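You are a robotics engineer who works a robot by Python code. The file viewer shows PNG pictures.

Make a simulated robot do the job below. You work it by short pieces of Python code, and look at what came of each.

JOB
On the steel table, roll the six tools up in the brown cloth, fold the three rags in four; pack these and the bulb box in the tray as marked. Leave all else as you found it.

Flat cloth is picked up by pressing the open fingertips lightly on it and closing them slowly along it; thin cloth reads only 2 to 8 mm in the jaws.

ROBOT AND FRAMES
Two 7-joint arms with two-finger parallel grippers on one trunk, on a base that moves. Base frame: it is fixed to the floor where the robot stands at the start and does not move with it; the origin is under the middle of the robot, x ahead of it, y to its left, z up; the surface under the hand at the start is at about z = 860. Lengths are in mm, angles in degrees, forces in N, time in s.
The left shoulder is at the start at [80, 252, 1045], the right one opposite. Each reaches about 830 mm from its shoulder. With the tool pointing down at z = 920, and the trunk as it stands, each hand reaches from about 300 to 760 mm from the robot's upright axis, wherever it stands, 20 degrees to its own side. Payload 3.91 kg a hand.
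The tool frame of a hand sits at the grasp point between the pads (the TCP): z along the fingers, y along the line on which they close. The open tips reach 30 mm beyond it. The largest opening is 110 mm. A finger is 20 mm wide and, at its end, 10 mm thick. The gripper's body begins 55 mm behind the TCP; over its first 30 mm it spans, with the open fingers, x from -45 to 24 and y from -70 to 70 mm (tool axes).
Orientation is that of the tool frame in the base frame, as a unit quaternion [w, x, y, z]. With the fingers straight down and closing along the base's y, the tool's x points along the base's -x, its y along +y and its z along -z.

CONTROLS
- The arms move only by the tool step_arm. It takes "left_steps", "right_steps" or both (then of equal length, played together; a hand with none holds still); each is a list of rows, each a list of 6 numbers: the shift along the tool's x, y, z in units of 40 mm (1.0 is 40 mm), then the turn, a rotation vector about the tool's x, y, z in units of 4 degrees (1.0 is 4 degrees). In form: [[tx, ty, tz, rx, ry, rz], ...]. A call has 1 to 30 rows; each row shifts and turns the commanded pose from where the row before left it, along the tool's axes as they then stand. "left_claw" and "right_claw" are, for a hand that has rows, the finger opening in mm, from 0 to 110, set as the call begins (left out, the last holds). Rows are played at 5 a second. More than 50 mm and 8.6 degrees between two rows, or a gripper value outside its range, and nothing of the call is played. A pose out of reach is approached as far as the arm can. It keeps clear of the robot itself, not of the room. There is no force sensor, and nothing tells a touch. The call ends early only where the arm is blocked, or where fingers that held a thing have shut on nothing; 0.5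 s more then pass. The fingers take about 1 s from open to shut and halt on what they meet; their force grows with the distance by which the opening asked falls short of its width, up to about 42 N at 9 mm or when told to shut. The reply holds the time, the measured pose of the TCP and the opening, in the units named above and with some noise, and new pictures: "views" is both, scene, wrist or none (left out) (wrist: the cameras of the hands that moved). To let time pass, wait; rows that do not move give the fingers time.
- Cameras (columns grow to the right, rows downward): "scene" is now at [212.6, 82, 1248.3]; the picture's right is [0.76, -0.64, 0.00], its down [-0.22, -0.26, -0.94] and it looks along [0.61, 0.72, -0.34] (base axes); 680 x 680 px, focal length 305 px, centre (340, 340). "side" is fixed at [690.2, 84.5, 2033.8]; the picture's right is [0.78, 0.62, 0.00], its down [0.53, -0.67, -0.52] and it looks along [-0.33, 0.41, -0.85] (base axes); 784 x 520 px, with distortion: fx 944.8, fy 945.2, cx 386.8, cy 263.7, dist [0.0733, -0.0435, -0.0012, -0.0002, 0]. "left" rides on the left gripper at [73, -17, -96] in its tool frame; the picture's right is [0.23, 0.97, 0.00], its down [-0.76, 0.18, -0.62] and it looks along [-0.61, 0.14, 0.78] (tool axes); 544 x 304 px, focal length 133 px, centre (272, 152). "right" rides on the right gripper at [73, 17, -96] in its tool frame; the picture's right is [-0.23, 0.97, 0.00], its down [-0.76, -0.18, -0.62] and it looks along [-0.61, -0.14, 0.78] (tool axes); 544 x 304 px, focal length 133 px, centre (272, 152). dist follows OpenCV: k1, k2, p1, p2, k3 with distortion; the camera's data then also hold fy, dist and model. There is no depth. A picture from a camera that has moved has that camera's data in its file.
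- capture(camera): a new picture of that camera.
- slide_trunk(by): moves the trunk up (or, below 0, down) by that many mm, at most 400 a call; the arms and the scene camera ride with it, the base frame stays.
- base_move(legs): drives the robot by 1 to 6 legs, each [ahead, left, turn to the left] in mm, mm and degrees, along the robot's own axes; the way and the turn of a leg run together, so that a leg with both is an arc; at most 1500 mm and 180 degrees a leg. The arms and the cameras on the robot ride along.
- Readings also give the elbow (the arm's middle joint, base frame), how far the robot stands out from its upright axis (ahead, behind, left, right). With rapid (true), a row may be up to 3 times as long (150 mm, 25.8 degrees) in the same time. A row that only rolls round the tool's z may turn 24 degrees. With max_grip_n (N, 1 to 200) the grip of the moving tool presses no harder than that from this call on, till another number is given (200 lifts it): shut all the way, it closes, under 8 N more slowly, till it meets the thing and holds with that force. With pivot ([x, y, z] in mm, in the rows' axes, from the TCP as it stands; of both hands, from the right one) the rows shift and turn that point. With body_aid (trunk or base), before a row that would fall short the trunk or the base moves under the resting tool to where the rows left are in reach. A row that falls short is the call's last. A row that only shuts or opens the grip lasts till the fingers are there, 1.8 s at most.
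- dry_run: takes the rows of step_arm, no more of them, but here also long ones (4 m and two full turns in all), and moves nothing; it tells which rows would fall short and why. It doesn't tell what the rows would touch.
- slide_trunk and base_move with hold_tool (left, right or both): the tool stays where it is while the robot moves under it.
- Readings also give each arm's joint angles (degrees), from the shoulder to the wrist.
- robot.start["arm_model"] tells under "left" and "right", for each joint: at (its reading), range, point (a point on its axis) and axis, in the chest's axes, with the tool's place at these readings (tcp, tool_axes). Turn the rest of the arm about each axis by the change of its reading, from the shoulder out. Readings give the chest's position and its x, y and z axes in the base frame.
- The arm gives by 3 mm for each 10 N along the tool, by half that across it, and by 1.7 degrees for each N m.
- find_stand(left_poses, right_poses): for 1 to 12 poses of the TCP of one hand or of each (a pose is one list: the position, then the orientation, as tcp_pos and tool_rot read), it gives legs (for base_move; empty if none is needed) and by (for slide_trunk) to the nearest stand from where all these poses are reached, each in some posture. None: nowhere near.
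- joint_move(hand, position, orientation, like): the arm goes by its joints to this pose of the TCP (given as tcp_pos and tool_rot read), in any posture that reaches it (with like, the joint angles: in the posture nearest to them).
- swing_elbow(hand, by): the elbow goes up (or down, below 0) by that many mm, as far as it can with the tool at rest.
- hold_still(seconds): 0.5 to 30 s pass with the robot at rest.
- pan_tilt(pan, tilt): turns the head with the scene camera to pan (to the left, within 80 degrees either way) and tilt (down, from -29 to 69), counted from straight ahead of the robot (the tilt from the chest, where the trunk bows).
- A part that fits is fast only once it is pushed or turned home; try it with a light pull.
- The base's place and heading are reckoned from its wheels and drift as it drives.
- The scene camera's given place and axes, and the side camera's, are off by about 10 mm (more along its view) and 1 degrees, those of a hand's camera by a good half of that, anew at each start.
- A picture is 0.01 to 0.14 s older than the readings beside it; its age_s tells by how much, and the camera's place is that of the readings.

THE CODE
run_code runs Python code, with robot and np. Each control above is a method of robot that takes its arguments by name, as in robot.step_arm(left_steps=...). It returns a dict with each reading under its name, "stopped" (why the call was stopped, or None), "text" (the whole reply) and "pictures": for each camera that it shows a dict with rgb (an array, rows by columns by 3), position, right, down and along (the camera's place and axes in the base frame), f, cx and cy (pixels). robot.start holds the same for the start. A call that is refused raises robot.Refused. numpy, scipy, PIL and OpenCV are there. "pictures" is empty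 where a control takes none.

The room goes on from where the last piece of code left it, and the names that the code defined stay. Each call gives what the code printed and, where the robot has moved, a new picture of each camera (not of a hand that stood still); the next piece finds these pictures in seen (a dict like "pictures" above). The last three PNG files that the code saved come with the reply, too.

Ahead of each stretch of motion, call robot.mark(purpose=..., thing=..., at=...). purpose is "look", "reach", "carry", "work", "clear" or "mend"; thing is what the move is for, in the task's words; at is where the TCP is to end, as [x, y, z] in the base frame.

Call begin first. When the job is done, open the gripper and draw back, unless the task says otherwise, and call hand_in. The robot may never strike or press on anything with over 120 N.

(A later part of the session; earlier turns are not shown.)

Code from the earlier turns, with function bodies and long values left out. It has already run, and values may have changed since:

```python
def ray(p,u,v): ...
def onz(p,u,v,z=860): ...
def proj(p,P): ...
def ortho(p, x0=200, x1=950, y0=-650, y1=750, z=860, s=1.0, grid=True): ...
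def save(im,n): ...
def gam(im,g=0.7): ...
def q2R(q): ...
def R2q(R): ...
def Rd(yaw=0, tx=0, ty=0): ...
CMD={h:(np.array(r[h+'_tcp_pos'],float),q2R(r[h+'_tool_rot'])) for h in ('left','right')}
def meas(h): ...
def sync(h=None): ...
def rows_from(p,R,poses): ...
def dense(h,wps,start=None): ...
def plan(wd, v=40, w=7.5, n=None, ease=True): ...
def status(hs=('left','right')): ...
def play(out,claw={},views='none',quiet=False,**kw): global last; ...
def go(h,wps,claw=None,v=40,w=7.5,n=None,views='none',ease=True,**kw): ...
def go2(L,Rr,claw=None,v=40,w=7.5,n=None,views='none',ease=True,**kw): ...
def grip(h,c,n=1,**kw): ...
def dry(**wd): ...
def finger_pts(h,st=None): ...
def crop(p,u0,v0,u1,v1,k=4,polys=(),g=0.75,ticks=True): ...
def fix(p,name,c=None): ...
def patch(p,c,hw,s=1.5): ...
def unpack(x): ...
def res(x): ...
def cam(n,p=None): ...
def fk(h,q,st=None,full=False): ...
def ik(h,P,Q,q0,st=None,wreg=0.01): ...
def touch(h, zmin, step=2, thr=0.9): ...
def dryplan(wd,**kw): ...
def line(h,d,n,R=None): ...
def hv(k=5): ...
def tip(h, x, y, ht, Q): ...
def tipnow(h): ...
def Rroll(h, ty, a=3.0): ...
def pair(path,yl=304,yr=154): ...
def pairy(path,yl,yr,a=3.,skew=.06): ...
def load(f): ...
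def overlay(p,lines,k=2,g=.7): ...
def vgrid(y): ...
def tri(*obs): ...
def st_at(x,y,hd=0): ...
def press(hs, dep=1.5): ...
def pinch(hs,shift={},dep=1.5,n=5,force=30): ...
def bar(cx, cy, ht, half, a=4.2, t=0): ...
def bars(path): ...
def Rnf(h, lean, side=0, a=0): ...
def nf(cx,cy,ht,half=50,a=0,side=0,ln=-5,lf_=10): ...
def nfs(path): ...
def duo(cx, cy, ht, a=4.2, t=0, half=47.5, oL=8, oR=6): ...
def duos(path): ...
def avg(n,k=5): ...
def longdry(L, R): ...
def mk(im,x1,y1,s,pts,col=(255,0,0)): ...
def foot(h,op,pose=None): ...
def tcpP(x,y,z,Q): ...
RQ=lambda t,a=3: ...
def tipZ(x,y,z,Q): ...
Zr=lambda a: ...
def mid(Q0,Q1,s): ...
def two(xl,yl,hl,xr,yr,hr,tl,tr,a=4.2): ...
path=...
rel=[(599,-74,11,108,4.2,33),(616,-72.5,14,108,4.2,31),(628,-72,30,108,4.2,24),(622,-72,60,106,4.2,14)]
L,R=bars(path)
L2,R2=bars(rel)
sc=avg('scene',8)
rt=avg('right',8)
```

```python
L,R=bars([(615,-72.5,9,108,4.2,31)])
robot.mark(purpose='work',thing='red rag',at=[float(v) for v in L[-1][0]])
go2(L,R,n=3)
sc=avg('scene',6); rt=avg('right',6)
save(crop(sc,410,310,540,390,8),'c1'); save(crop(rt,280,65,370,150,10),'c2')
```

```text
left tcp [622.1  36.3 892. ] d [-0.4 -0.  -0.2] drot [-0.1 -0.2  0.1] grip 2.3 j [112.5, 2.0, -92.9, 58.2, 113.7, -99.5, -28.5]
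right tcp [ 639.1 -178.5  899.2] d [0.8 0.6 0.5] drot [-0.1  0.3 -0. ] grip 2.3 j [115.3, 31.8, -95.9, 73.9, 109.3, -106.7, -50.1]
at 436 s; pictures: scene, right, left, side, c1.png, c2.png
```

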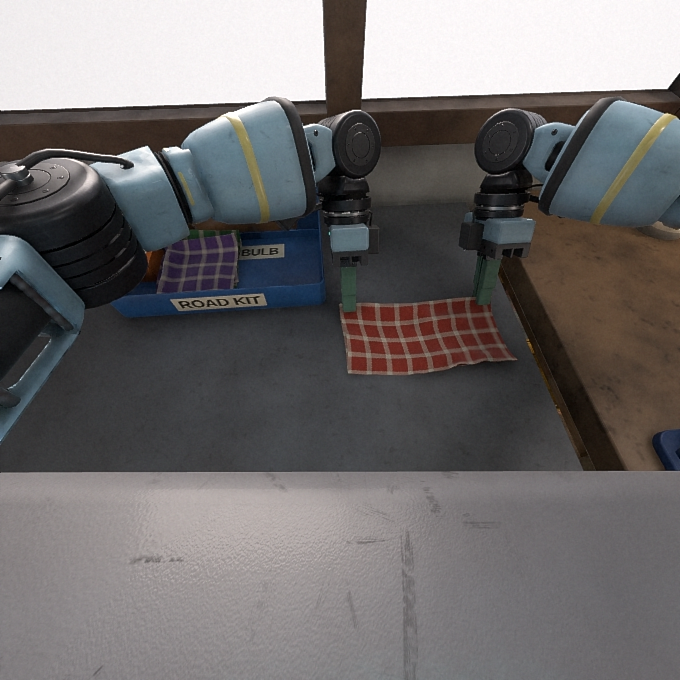

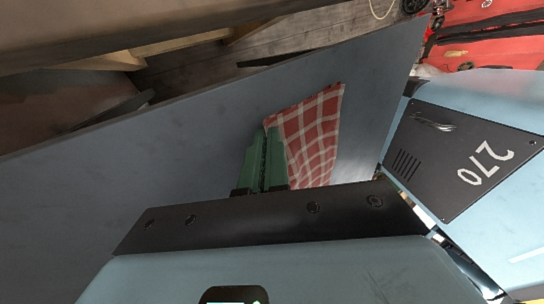

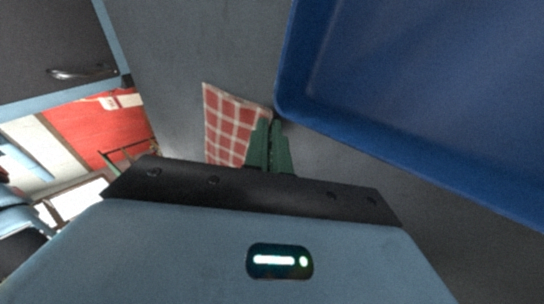

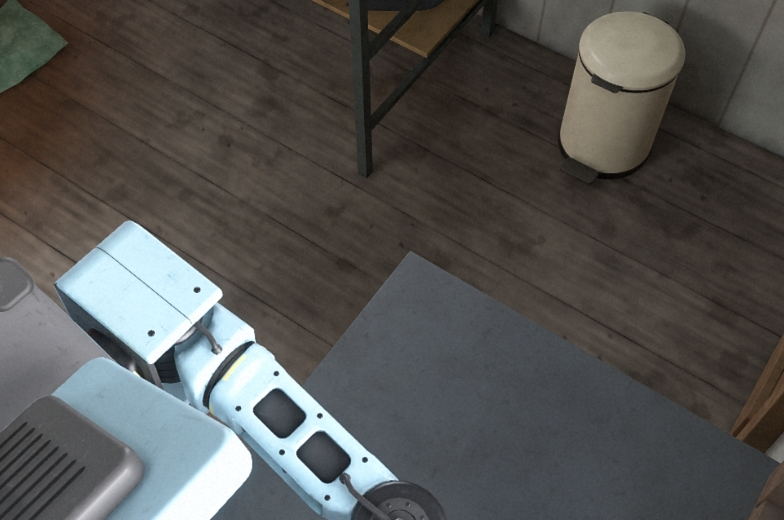

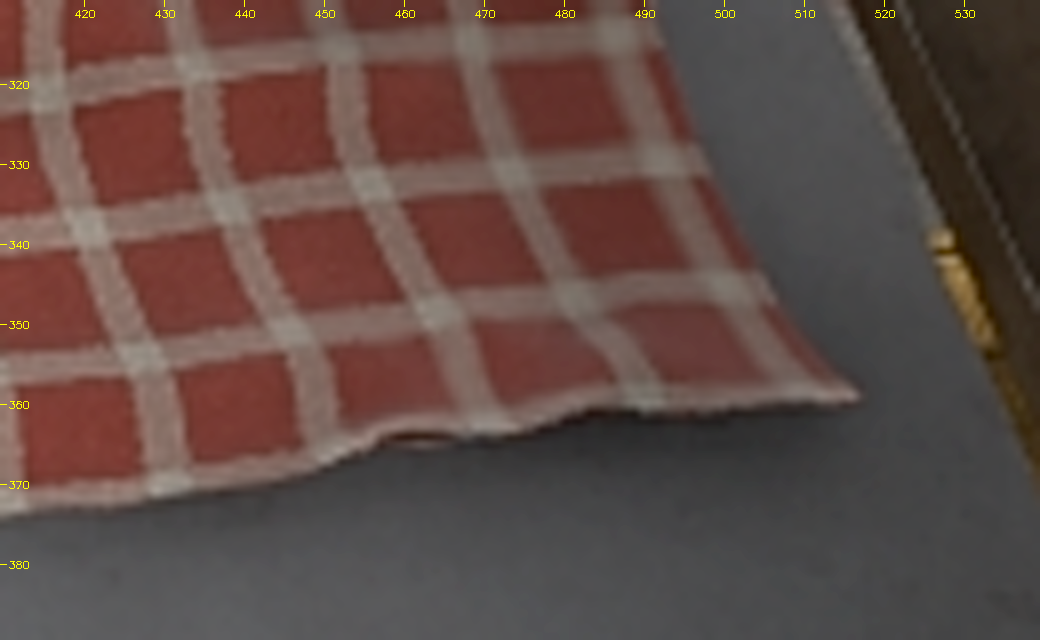

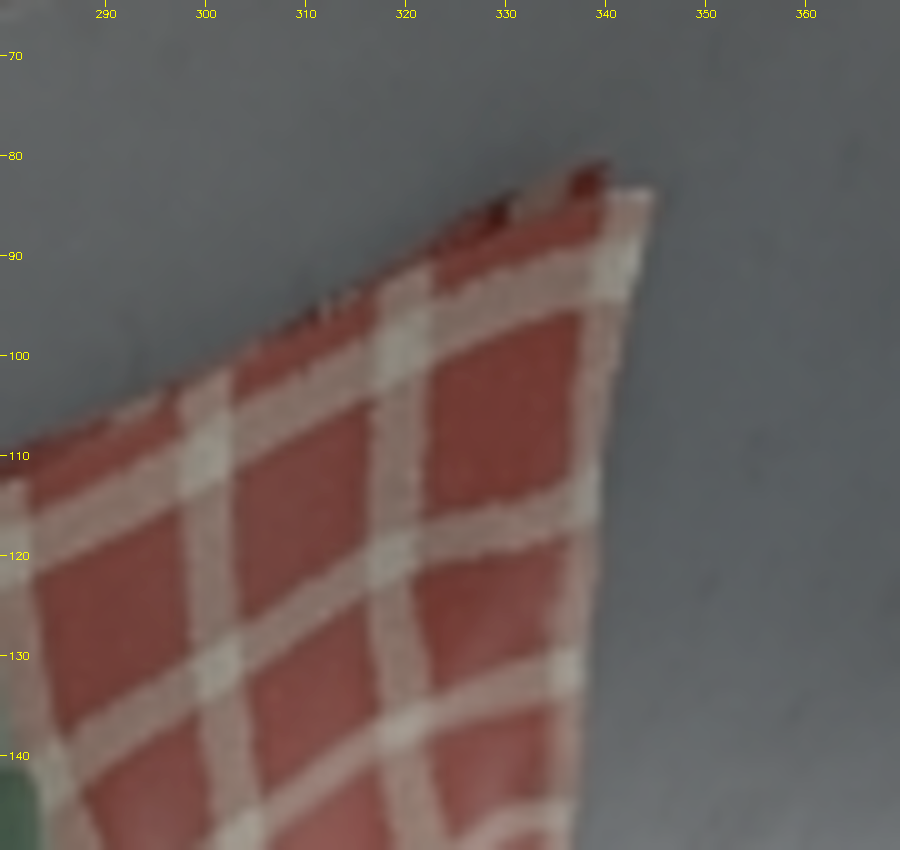

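```python
rel=[(618,-72.3,10,108,4.2,31),(634,-71,13,108,4.2,29),(644,-70,30,107,4.2,22)]
L2,R2=bars(rel)
L3,R3=duos([(628,-72,58,-6,10,98,2,1),(592,-74,62,-40,2,76,5,3),(566,-76,46,-78,0,53,9,5),(560,-76,24,-86,0,47.5,9,5)])
ok=dryplan({'left':L2+L3,'right':R2+R3},v=26)
print(len(plan({'left':L2+L3,'right':R2+R3},v=26)['left']))
```

```text
dry: every row is in reach
17
at 436 s; pictures: scene, side
```

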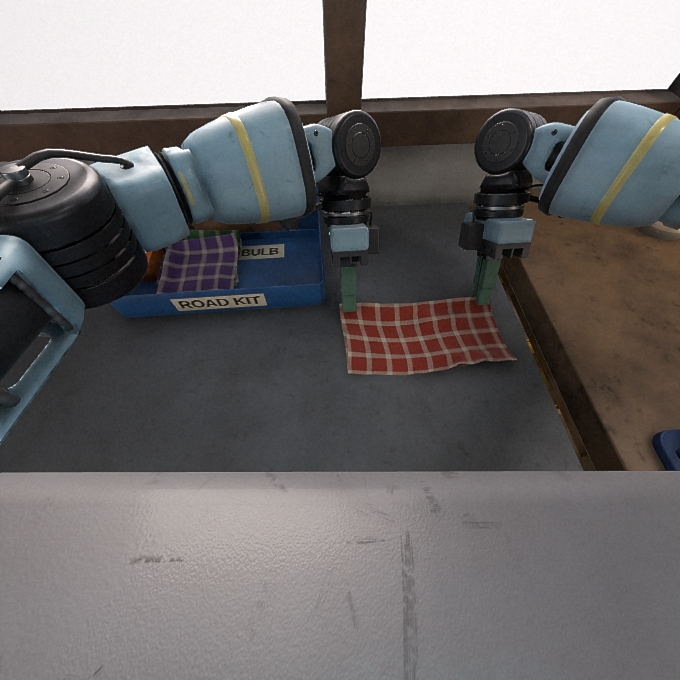

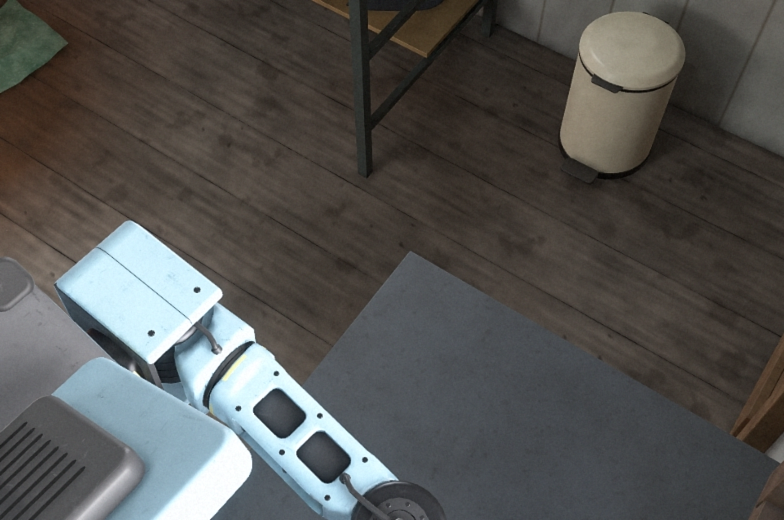

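```python
robot.mark(purpose='clear',thing='red rag',at=[float(v) for v in L2[-1][0]])
go2(L2,R2,claw=12,v=12,quiet=True) if False else go2(L2,R2,claw=12,v=12)
robot.mark(purpose='reach',thing='red rag',at=[float(v) for v in L3[-1][0]])
go2(L3,R3,claw=32,v=26)
sc=avg('scene',3); lf=avg('left',4); rt=avg('right',4)
a=mk(ortho(lf,470,660,-220,70,z=864,s=2.6),660,70,2.6,foot('left',32)); b=mk(ortho(rt,470,660,-220,70,z=864,s=2.6),660,70,2.6,foot('right',32))
save(gam(np.vstack([a,b]),0.8),'c1')
```

```text
left tcp [647.8  37.2 915. ] d [ 0.4 -0.3 -0.3] drot [ 0.2 -0.3  0.1] grip 12.3 j [116.4, 2.2, -93.7, 59.3, 109.6, -96.6, -28.3]
right tcp [ 664.1 -175.5  921.7] d [ 1.1  0.4 -0.1] drot [-0.2  0.2 -0.1] grip 12.3 j [117.6, 32.2, -94.1, 75.1, 104.8, -103.1, -50.0]
left tcp [612.6 -72.3 909.9] d [ 0.5  0.1 -1.2] drot [0.1 0.1 0.1] grip 32.2 j [116.0, -10.4, -92.2, 60.7, 98.0, -89.9, -105.2]
right tcp [510.8 -78.8 918.1] d [0.8 0.7 0.2] drot [-0.1 -0.1 -0.1] grip 32.2 j [122.5, 38.0, -98.1, 129.8, 84.4, -83.5, 88.5]
at 441 s; pictures: scene, right, left, side, c1.png
```

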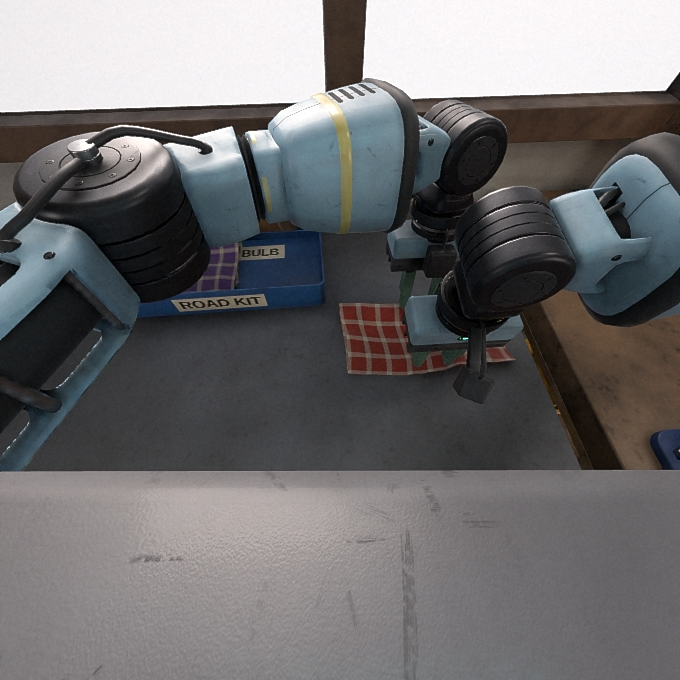

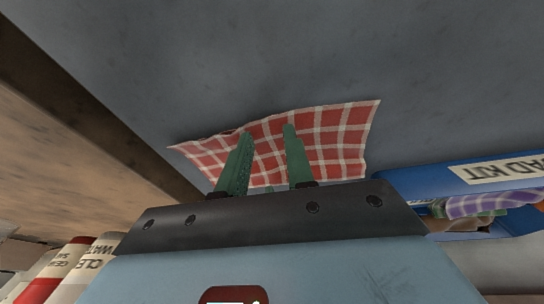

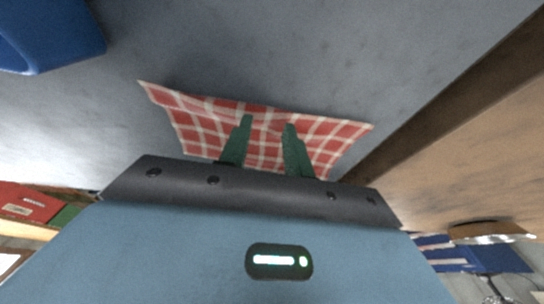

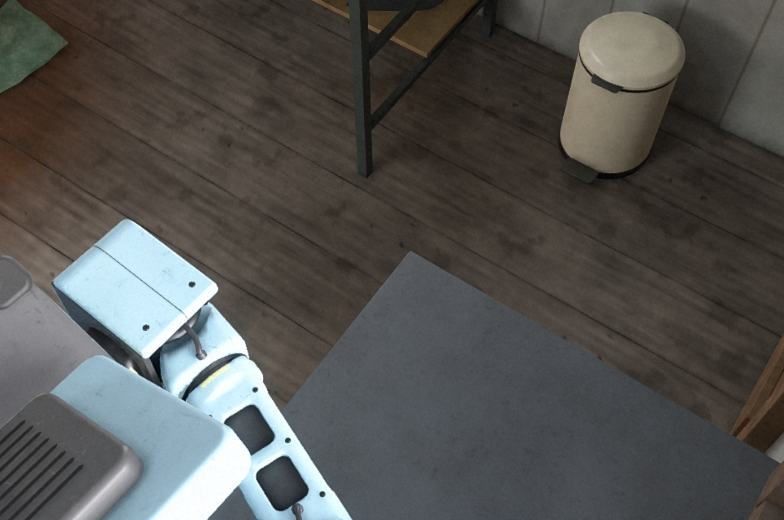

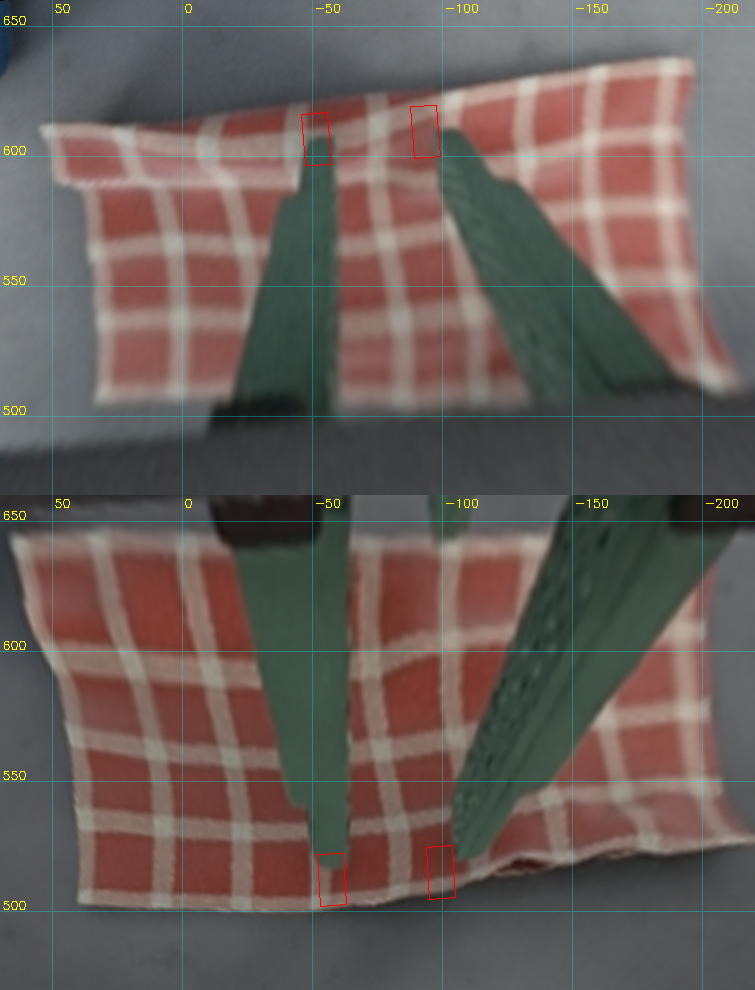

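```python
L,R=duos([(565,-80.3,9,-82.2,-0.8,39.5,11,7)])
robot.mark(purpose='reach',thing='red rag',at=[float(v) for v in L[-1][0]])
if dryplan({'left':L,'right':R},n=3):
    go2(L,R,n=3)
    lf=avg('left',4); rt=avg('right',4)
    a=mk(ortho(lf,550,650,-150,-10,z=865,s=5),650,-10,5,foot('left',32)); b=mk(ortho(rt,480,580,-150,-10,z=865,s=5),580,-10,5,foot('right',32))
    save(gam(np.vstack([a,b]),0.8),'c1')
```

```text
dry: every row is in reach
left tcp [609.5 -73.5 895.1] d [-0.3  0.3 -0.8] drot [ 0.1 -0.   0.1] grip 32.2 j [113.9, -9.9, -92.0, 60.4, 98.1, -88.5, -102.2]
right tcp [522.6 -85.9 902.9] d [ 0.4 -0.2  0.1] drot [ 0.2 -0.1 -0. ] grip 32.2 j [121.0, 39.1, -99.8, 129.2, 79.7, -82.1, 83.4]
at 442 s; pictures: scene, right, left, side, c1.png
```

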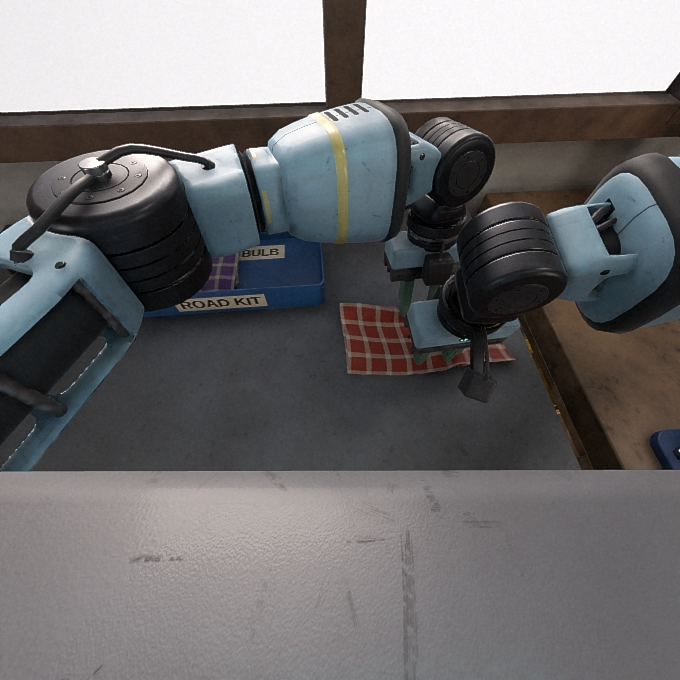

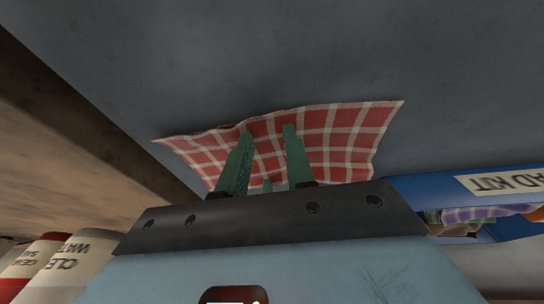

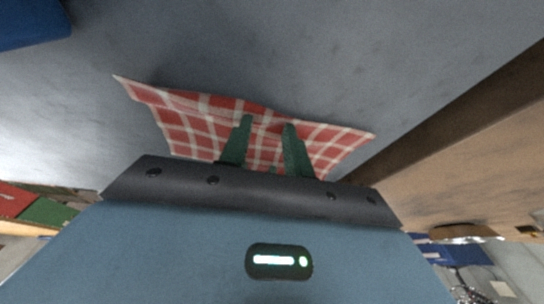

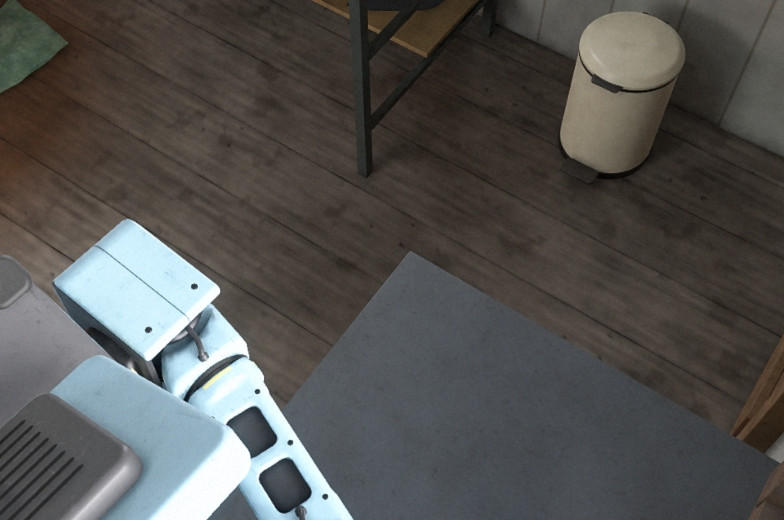

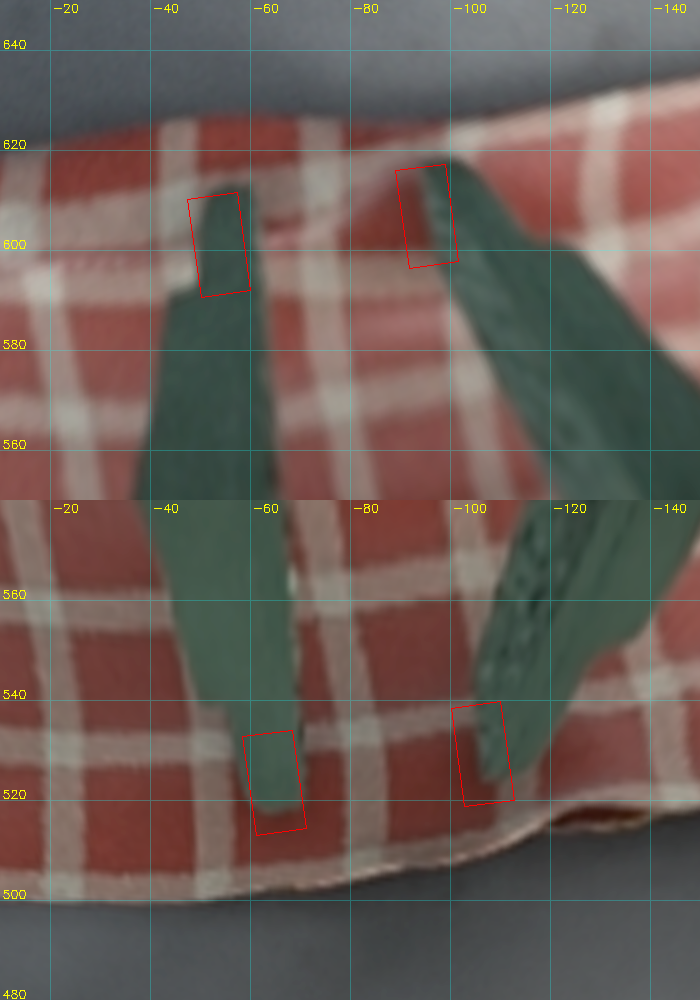

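```python
robot.mark(purpose='reach',thing='red rag',at=[float(v) for v in CMD['left'][0]-[0,0,7]])
play({'left':[(CMD['left'][0]-[0,0,5],CMD['left'][1])],'right':[(CMD['right'][0]-[0,0,4],CMD['right'][1])]},quiet=True)
touch(['left','right'],882,2,1.4)
pinch(['left','right'],dep=2.6)
hv(4)
```

```text
z [('left', np.float64(888.9), np.float64(889.0)), ('right', np.float64(896.8), np.float64(897.7))]
  z [('left', np.float64(886.9), np.float64(888.5)), ('right', np.float64(894.8), np.float64(897.4))]
left tcp [609.7 -73.9 888.5] d [-0.1 -0.1  2.6] drot [ 0.2 -0.1  0.1] grip 1.8 j [113.1, -10.2, -92.2, 60.0, 97.3, -88.1, -102.5]
right tcp [522.3 -85.2 897.3] d [0.1 0.5 2.5] drot [-0.1 -0.1  0.1] grip 2.0 j [120.3, 38.7, -100.1, 128.9, 78.8, -82.1, 83.5]
at 446 s; pictures: scene, right, left, side, c1.png
```

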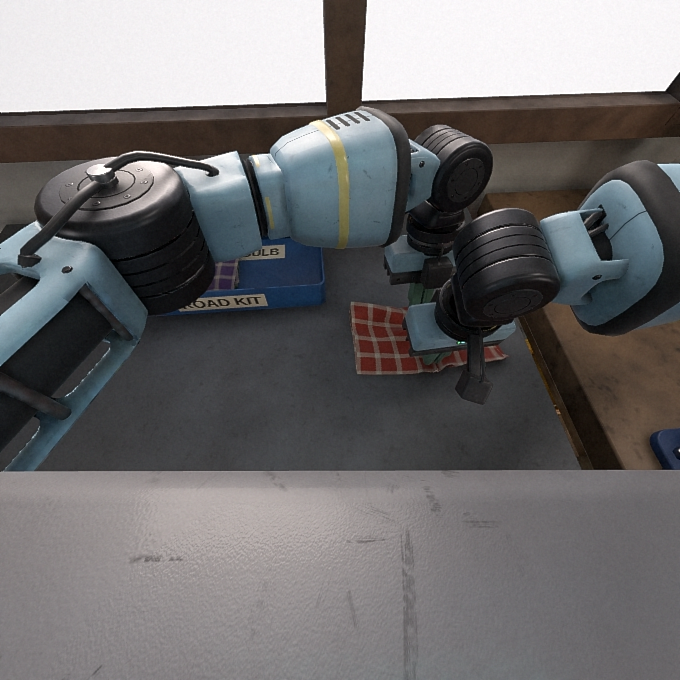

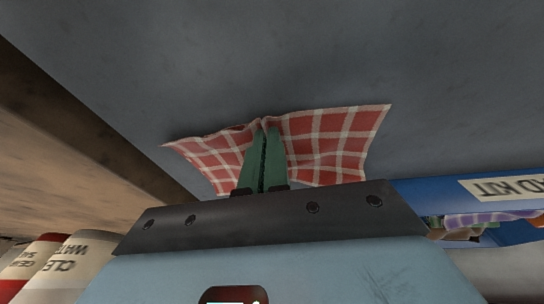

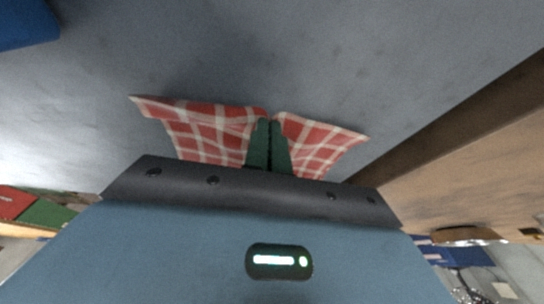

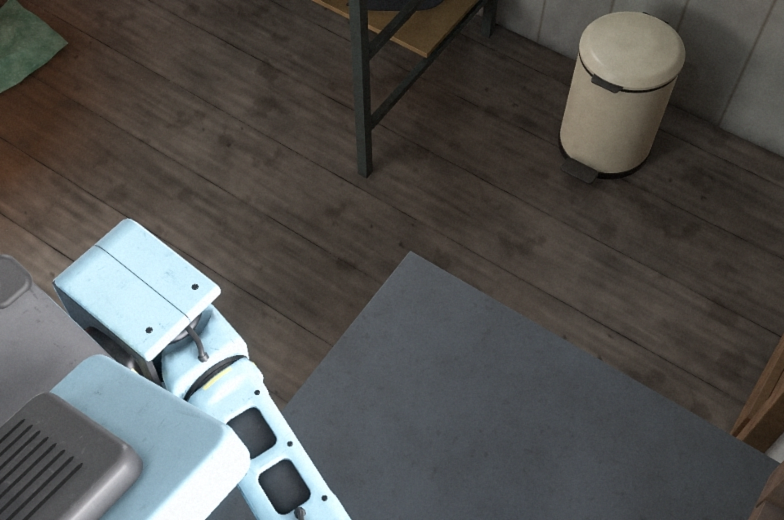

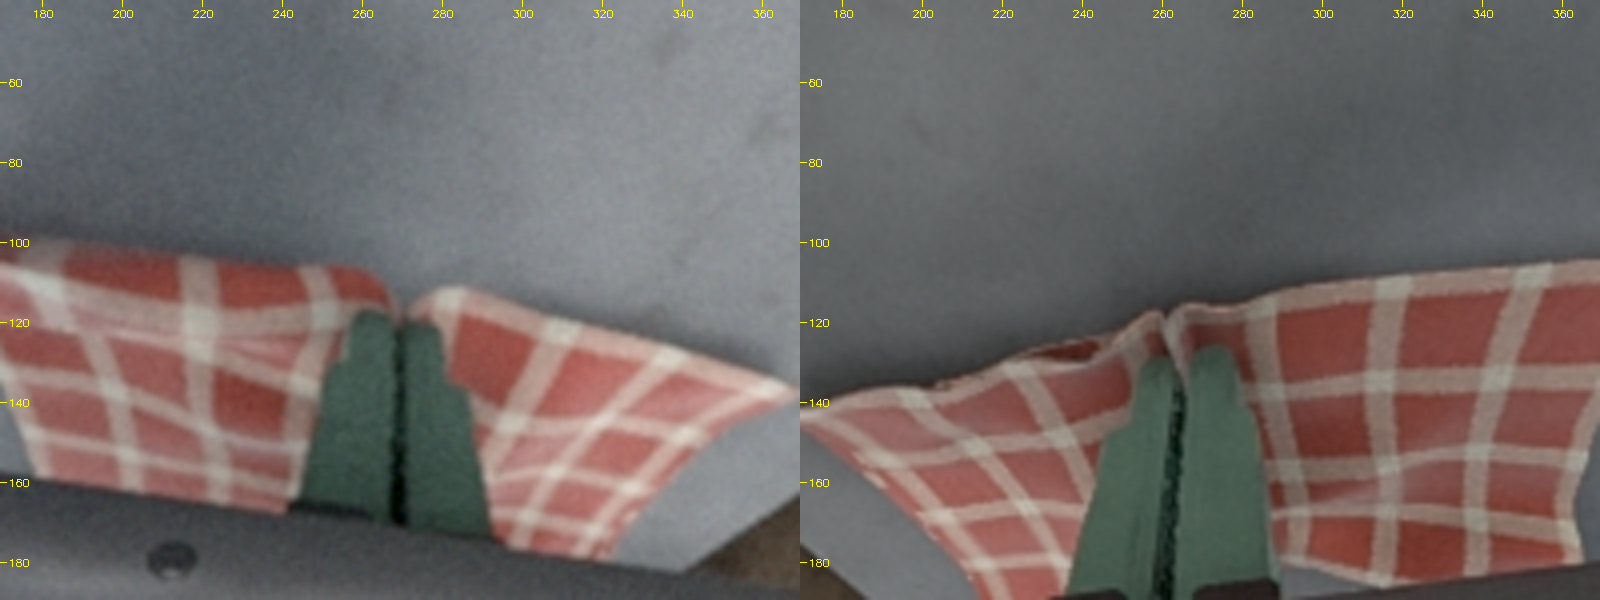

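```python
L,R=duos([(565,-80.3,28,-82.2,0,39.5,11,7)])
robot.mark(purpose='work',thing='red rag',at=[float(v) for v in L[-1][0]])
go2(L,R,n=3)
lf=avg('left',5); rt=avg('right',5); sc=avg('scene',4)
save(np.vstack([crop(lf,150,70,390,180,5),crop(rt,150,70,390,180,5)]),'c1'); save(crop(sc,330,280,530,410,5),'c2')
```

```text
left tcp [610.1 -73.9 914.2] d [ 0.3  0.3 -0.7] drot [0.2 0.2 0. ] grip 2.0 j [116.2, -10.6, -91.6, 59.6, 100.0, -90.5, -102.2]
right tcp [522.4 -85.8 922. ] d [0.2 0.4 0.2] drot [-0.  -0.1  0.1] grip 2.2 j [123.8, 39.6, -98.7, 129.8, 83.0, -82.4, 82.9]
at 447 s; pictures: scene, right, left, side, c1.png, c2.png
```

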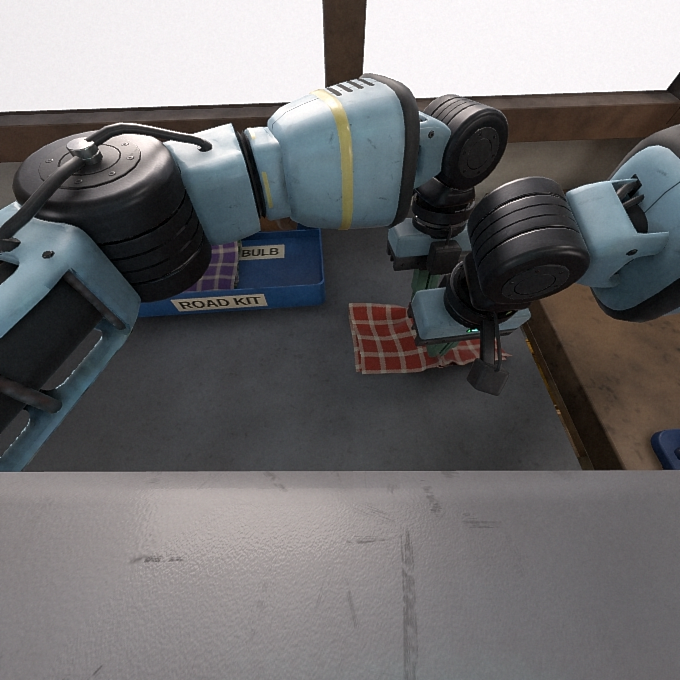

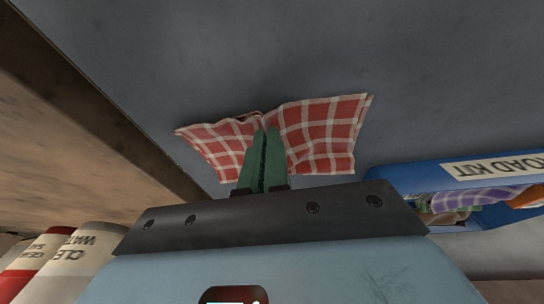

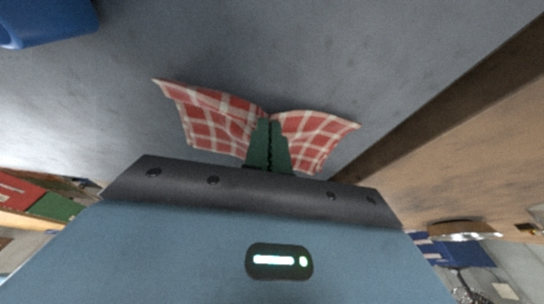

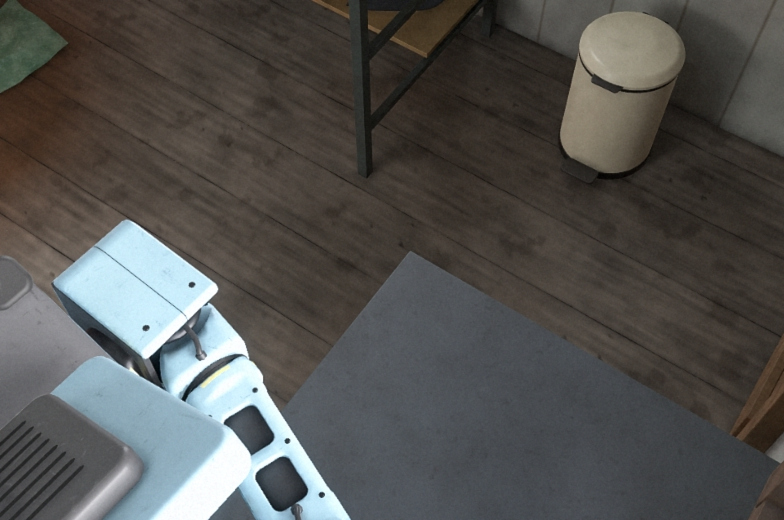

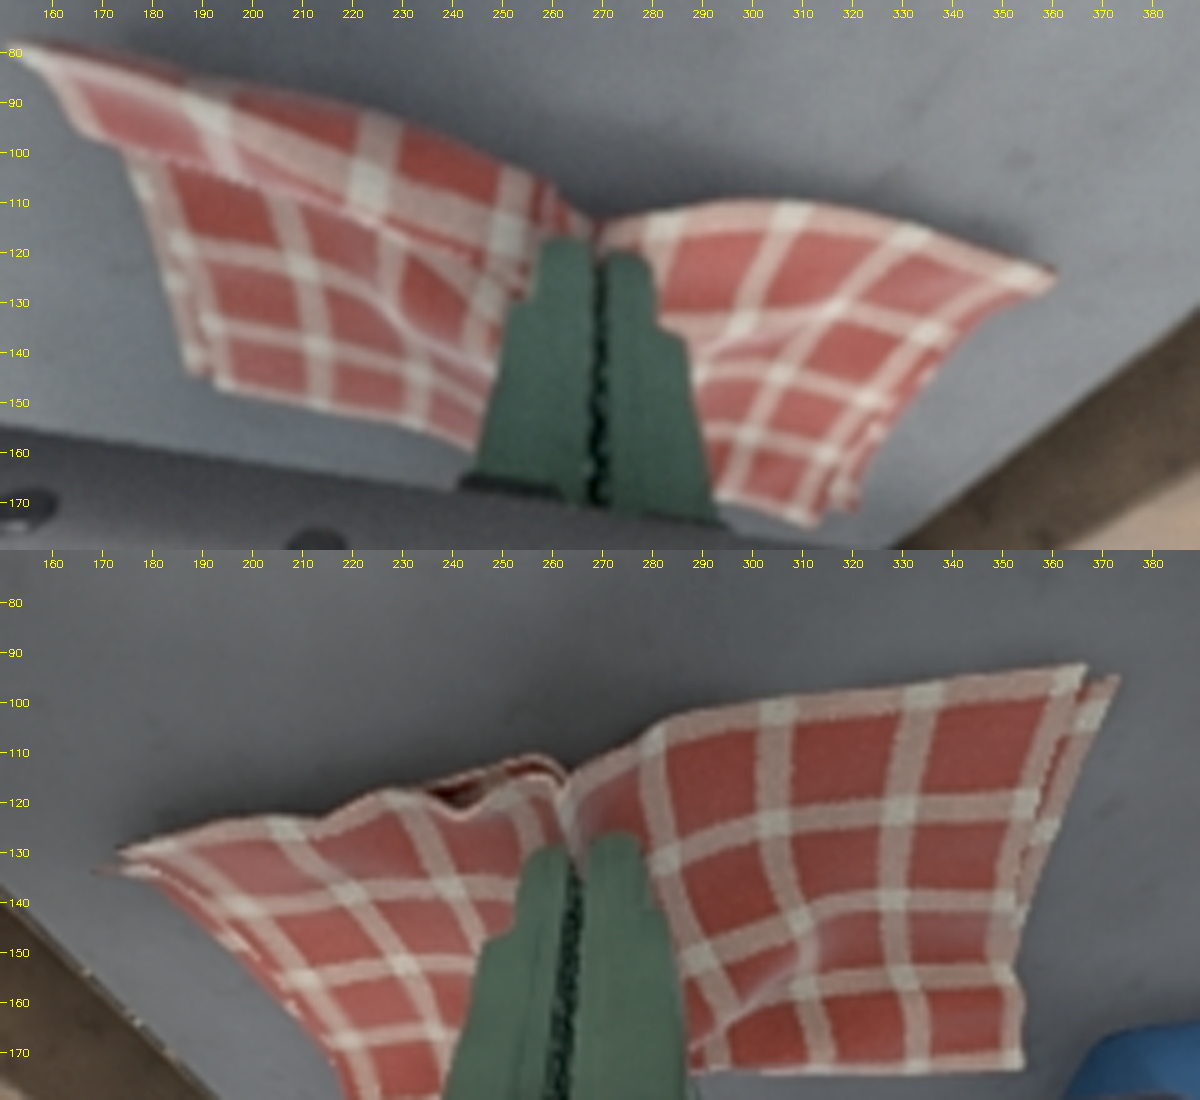

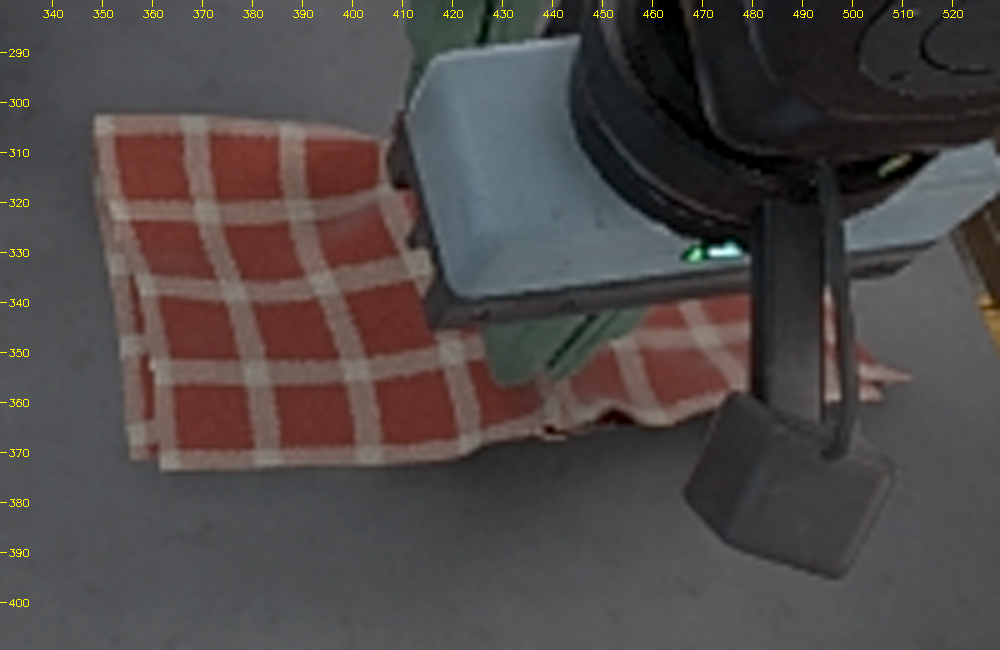

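```python
rt=avg('right',14); sc=avg('scene',14)
save(crop(rt,215,95,305,140,13,g=0.65),'c1'); save(crop(sc,410,345,480,380,16,g=0.65),'c2')
print(rt['position'],sc['position'])
```

```text
[ 439.52  -75.9  1002.08] [ 318.36   49.58 1275.07]
at 447 s; pictures: c1.png, c2.png
```

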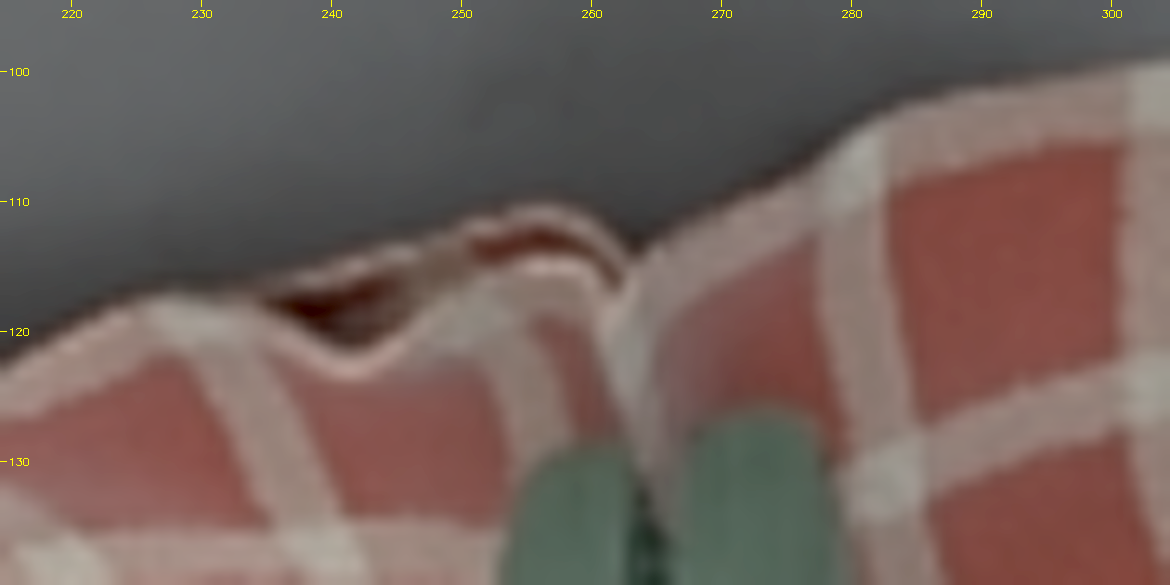

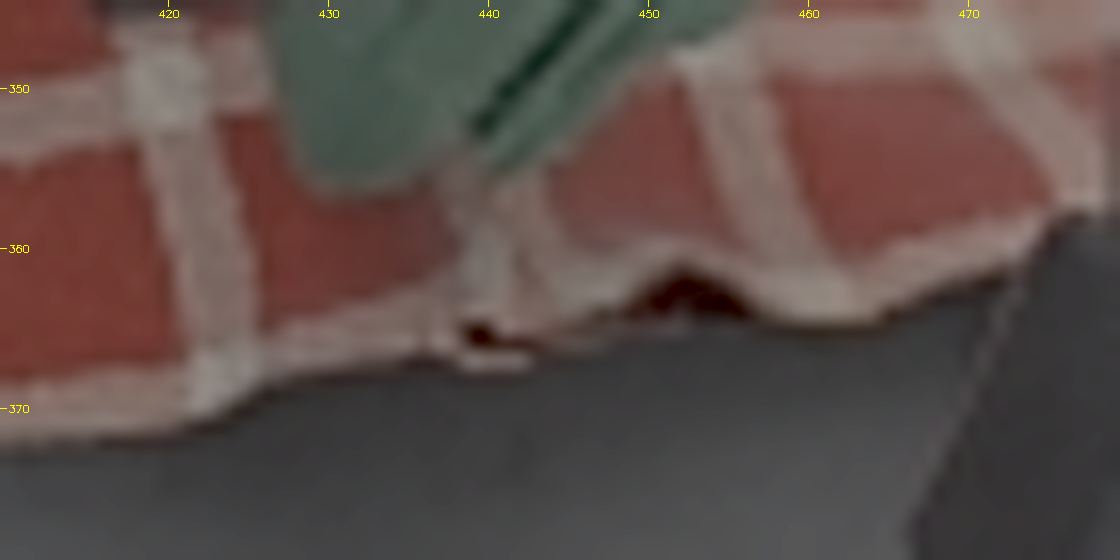

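```python
for nm,a,b in [('bot',(439.5,367),(257,110.5)),('top',(442,365),(257,115)),('bot5',(446,366),(248,113.5)),('top5',(445.5,363.8),(250,117.5)),('top6',(461,364.5),(228,117.5)),('top3',(423,370),(280,105)),('arch',(452,361),(241.5,123.5))]:
    print(nm,tri((sc,*a),(rt,*b)))
print('corners',tri((sc,361.5,373.5),(rt,366.5,92)),tri((sc,355.5,371),(rt,373.5,95)))
```

```text
bot (array([503.18, -94.38, 878.28]), [array([ 0.2, -0.7]), array([ 0.1, -1. ])])
top (array([498.4 , -92.32, 895.35]), [array([ 0.3, -0.8]), array([ 0.3, -1.3])])
bot5 (array([ 503.28, -102.85,  882.06]), [array([ 0.4, -0.9]), array([ 0.4, -1.3])])
top5 (array([502.79, -99.69, 890.57]), [array([ 0.5, -0.9]), array([ 0.6, -1.5])])
top6 (array([ 493.9 , -114.55,  904.92]), [array([ 0.5, -0.3]), array([ 0.7, -0.5])])
top3 (array([500.65, -71.13, 874.69]), [array([ 0.1, -1. ]), array([ 0.1, -1.6])])
arch (array([ 500.77, -104.87,  903.15]), [array([ 0.9, -0.8]), array([ 1.2, -1.5])])
corners (array([499.39,  16.92, 865.  ]), [array([ 0. , -1.1]), array([ 0.3, -1.7])]) (array([503.32,  25.57, 864.9 ]), [array([ 0., -1.]), array([ 0.3, -1.5])])
at 447 s; pictures: none, as the robot has not moved
```

```python
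L,R=duos([(565,-80.3,42,-82.2,0,39.5,11,7)])
robot.mark(purpose='work',thing='red rag',at=[float(v) for v in L[-1][0]])
go2(L,R,n=2)
lf=avg('left',5); rt=avg('right',8); sc=avg('scene',6)
save(np.vstack([crop(lf,150,70,390,180,5),crop(rt,150,70,390,180,5)]),'c1'); save(crop(sc,330,280,530,410,5),'c2')
```

```text
left tcp [610.5 -74.  928.6] d [ 0.7  0.2 -0.3] drot [0.2 0.2 0. ] grip 2.0 j [117.3, -10.5, -90.5, 59.7, 100.4, -91.8, -102.0]
right tcp [522.2 -85.9 935.7] d [-0.   0.3 -0.1] drot [-0.  -0.1  0.1] grip 2.2 j [125.1, 39.8, -97.3, 129.8, 85.2, -83.5, 82.6]
at 448 s; pictures: scene, right, left, side, c1.png, c2.png
```

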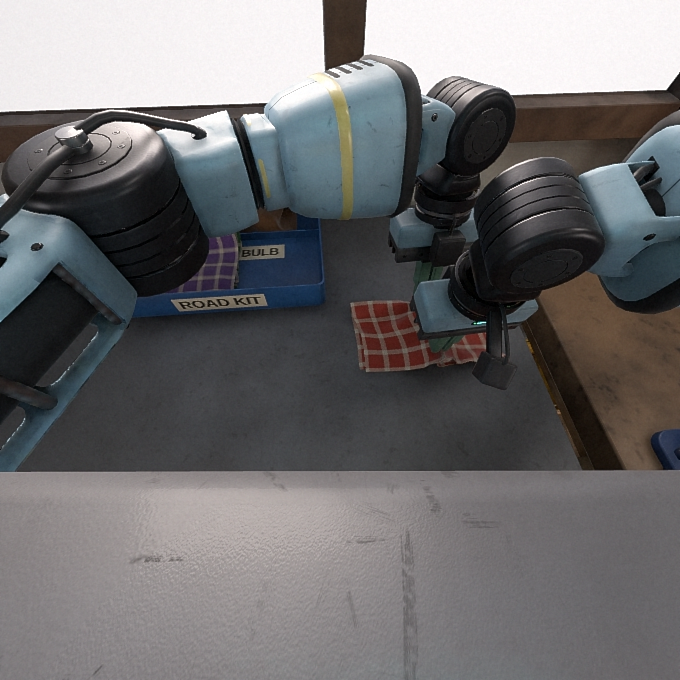

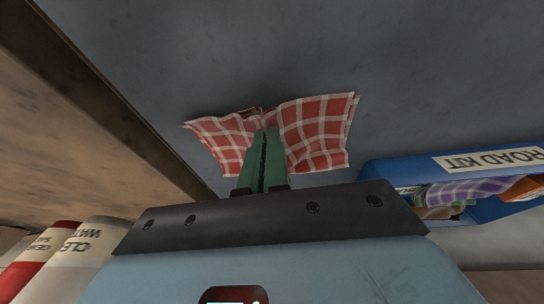

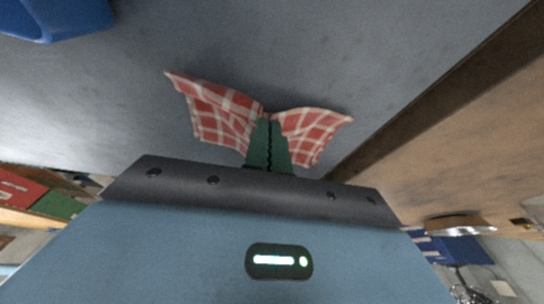

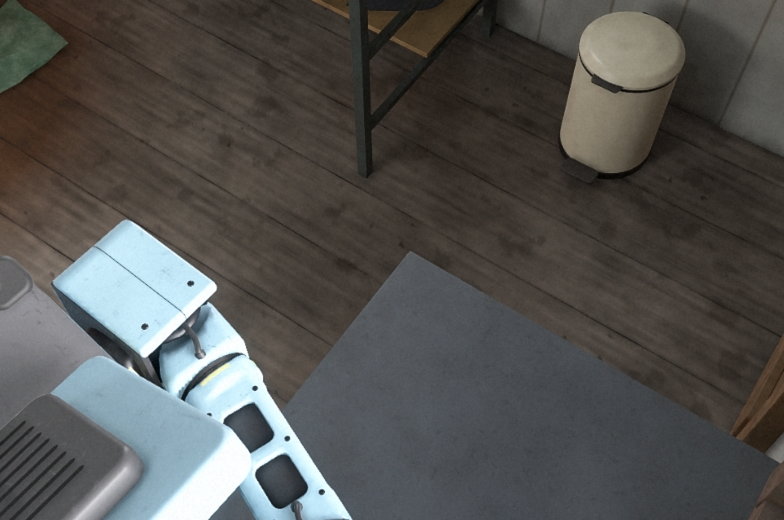

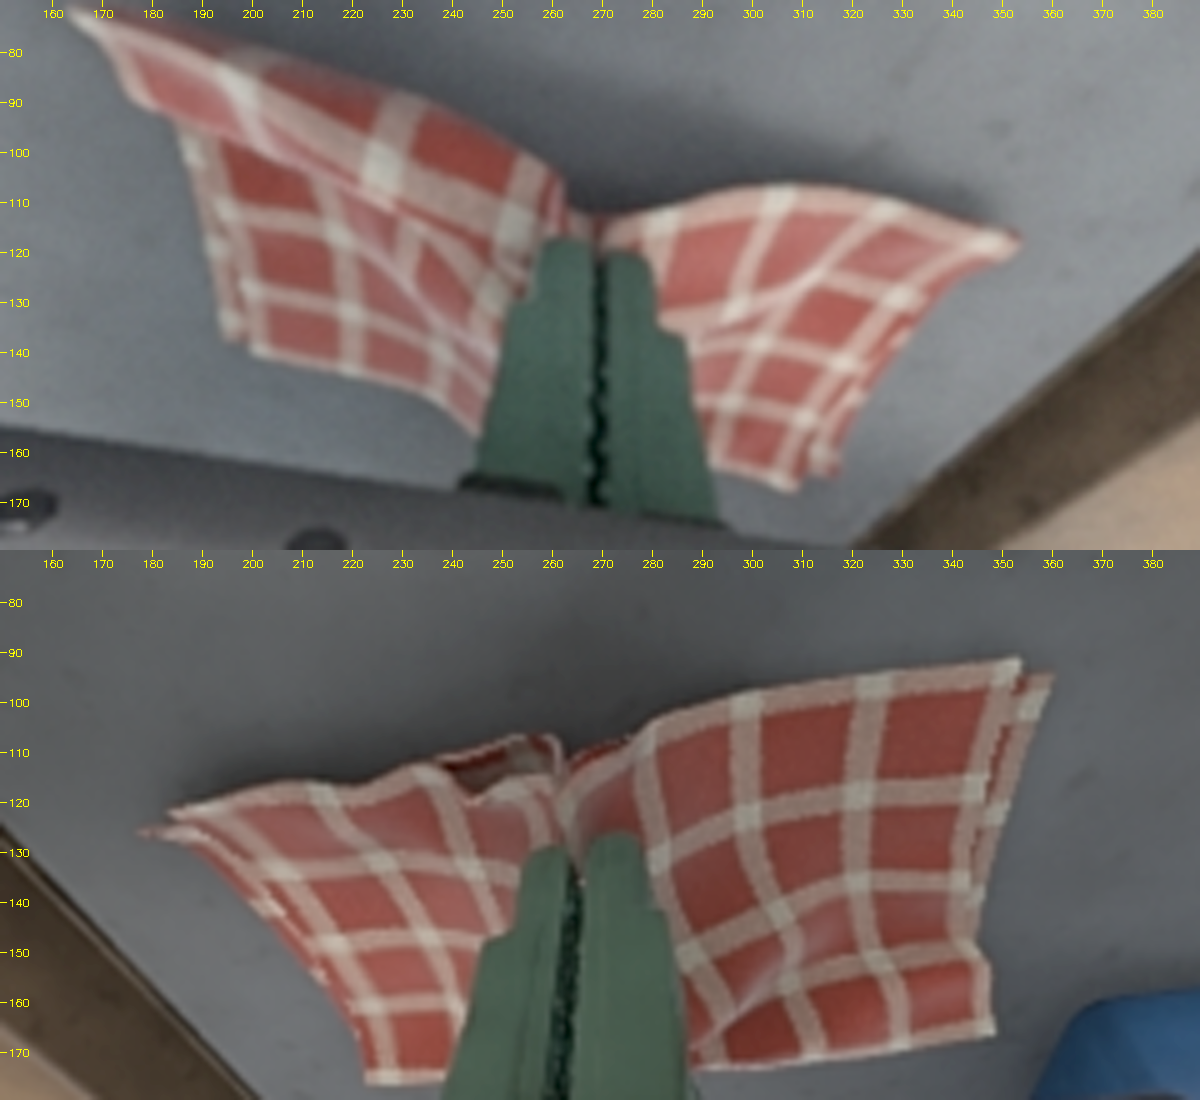

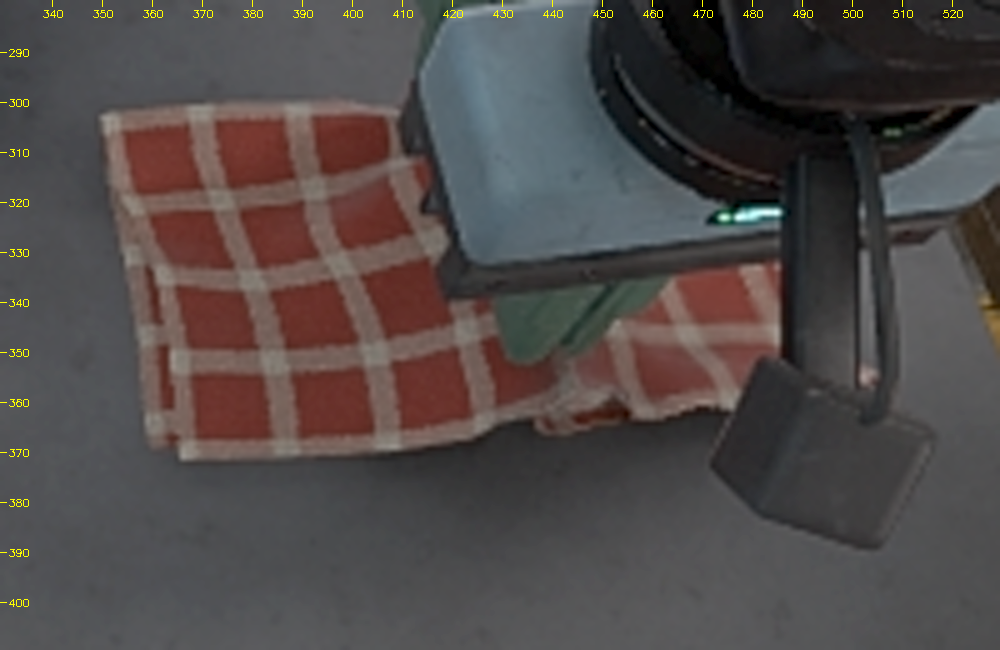

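```python
T=(CMD['right'][0]-[0,0,10],CMD['right'][1])
robot.mark(purpose='mend',thing='red rag',at=[float(v) for v in T[0]])
grip('right',32,n=1)
go('right',[T],n=2)
lf=avg('left',5); rt=avg('right',8); sc=avg('scene',6)
save(crop(rt,170,80,370,180,6),'c1'); save(crop(sc,380,310,500,390,8),'c2')
```

```text
right tcp [522.4 -86.  935.5] d [ 0.2  0.2 -0.3] drot [-0.  -0.2  0.1] grip 32.2 j [125.0, 39.8, -97.3, 129.8, 85.2, -83.5, 82.6]
right tcp [522.4 -86.1 925.3] d [ 0.2  0.1 -0.5] drot [-0.  -0.1  0.1] grip 32.2 j [123.8, 39.7, -98.1, 129.7, 83.6, -82.9, 82.8]
at 449 s; pictures: scene, right, side, c1.png, c2.png
```

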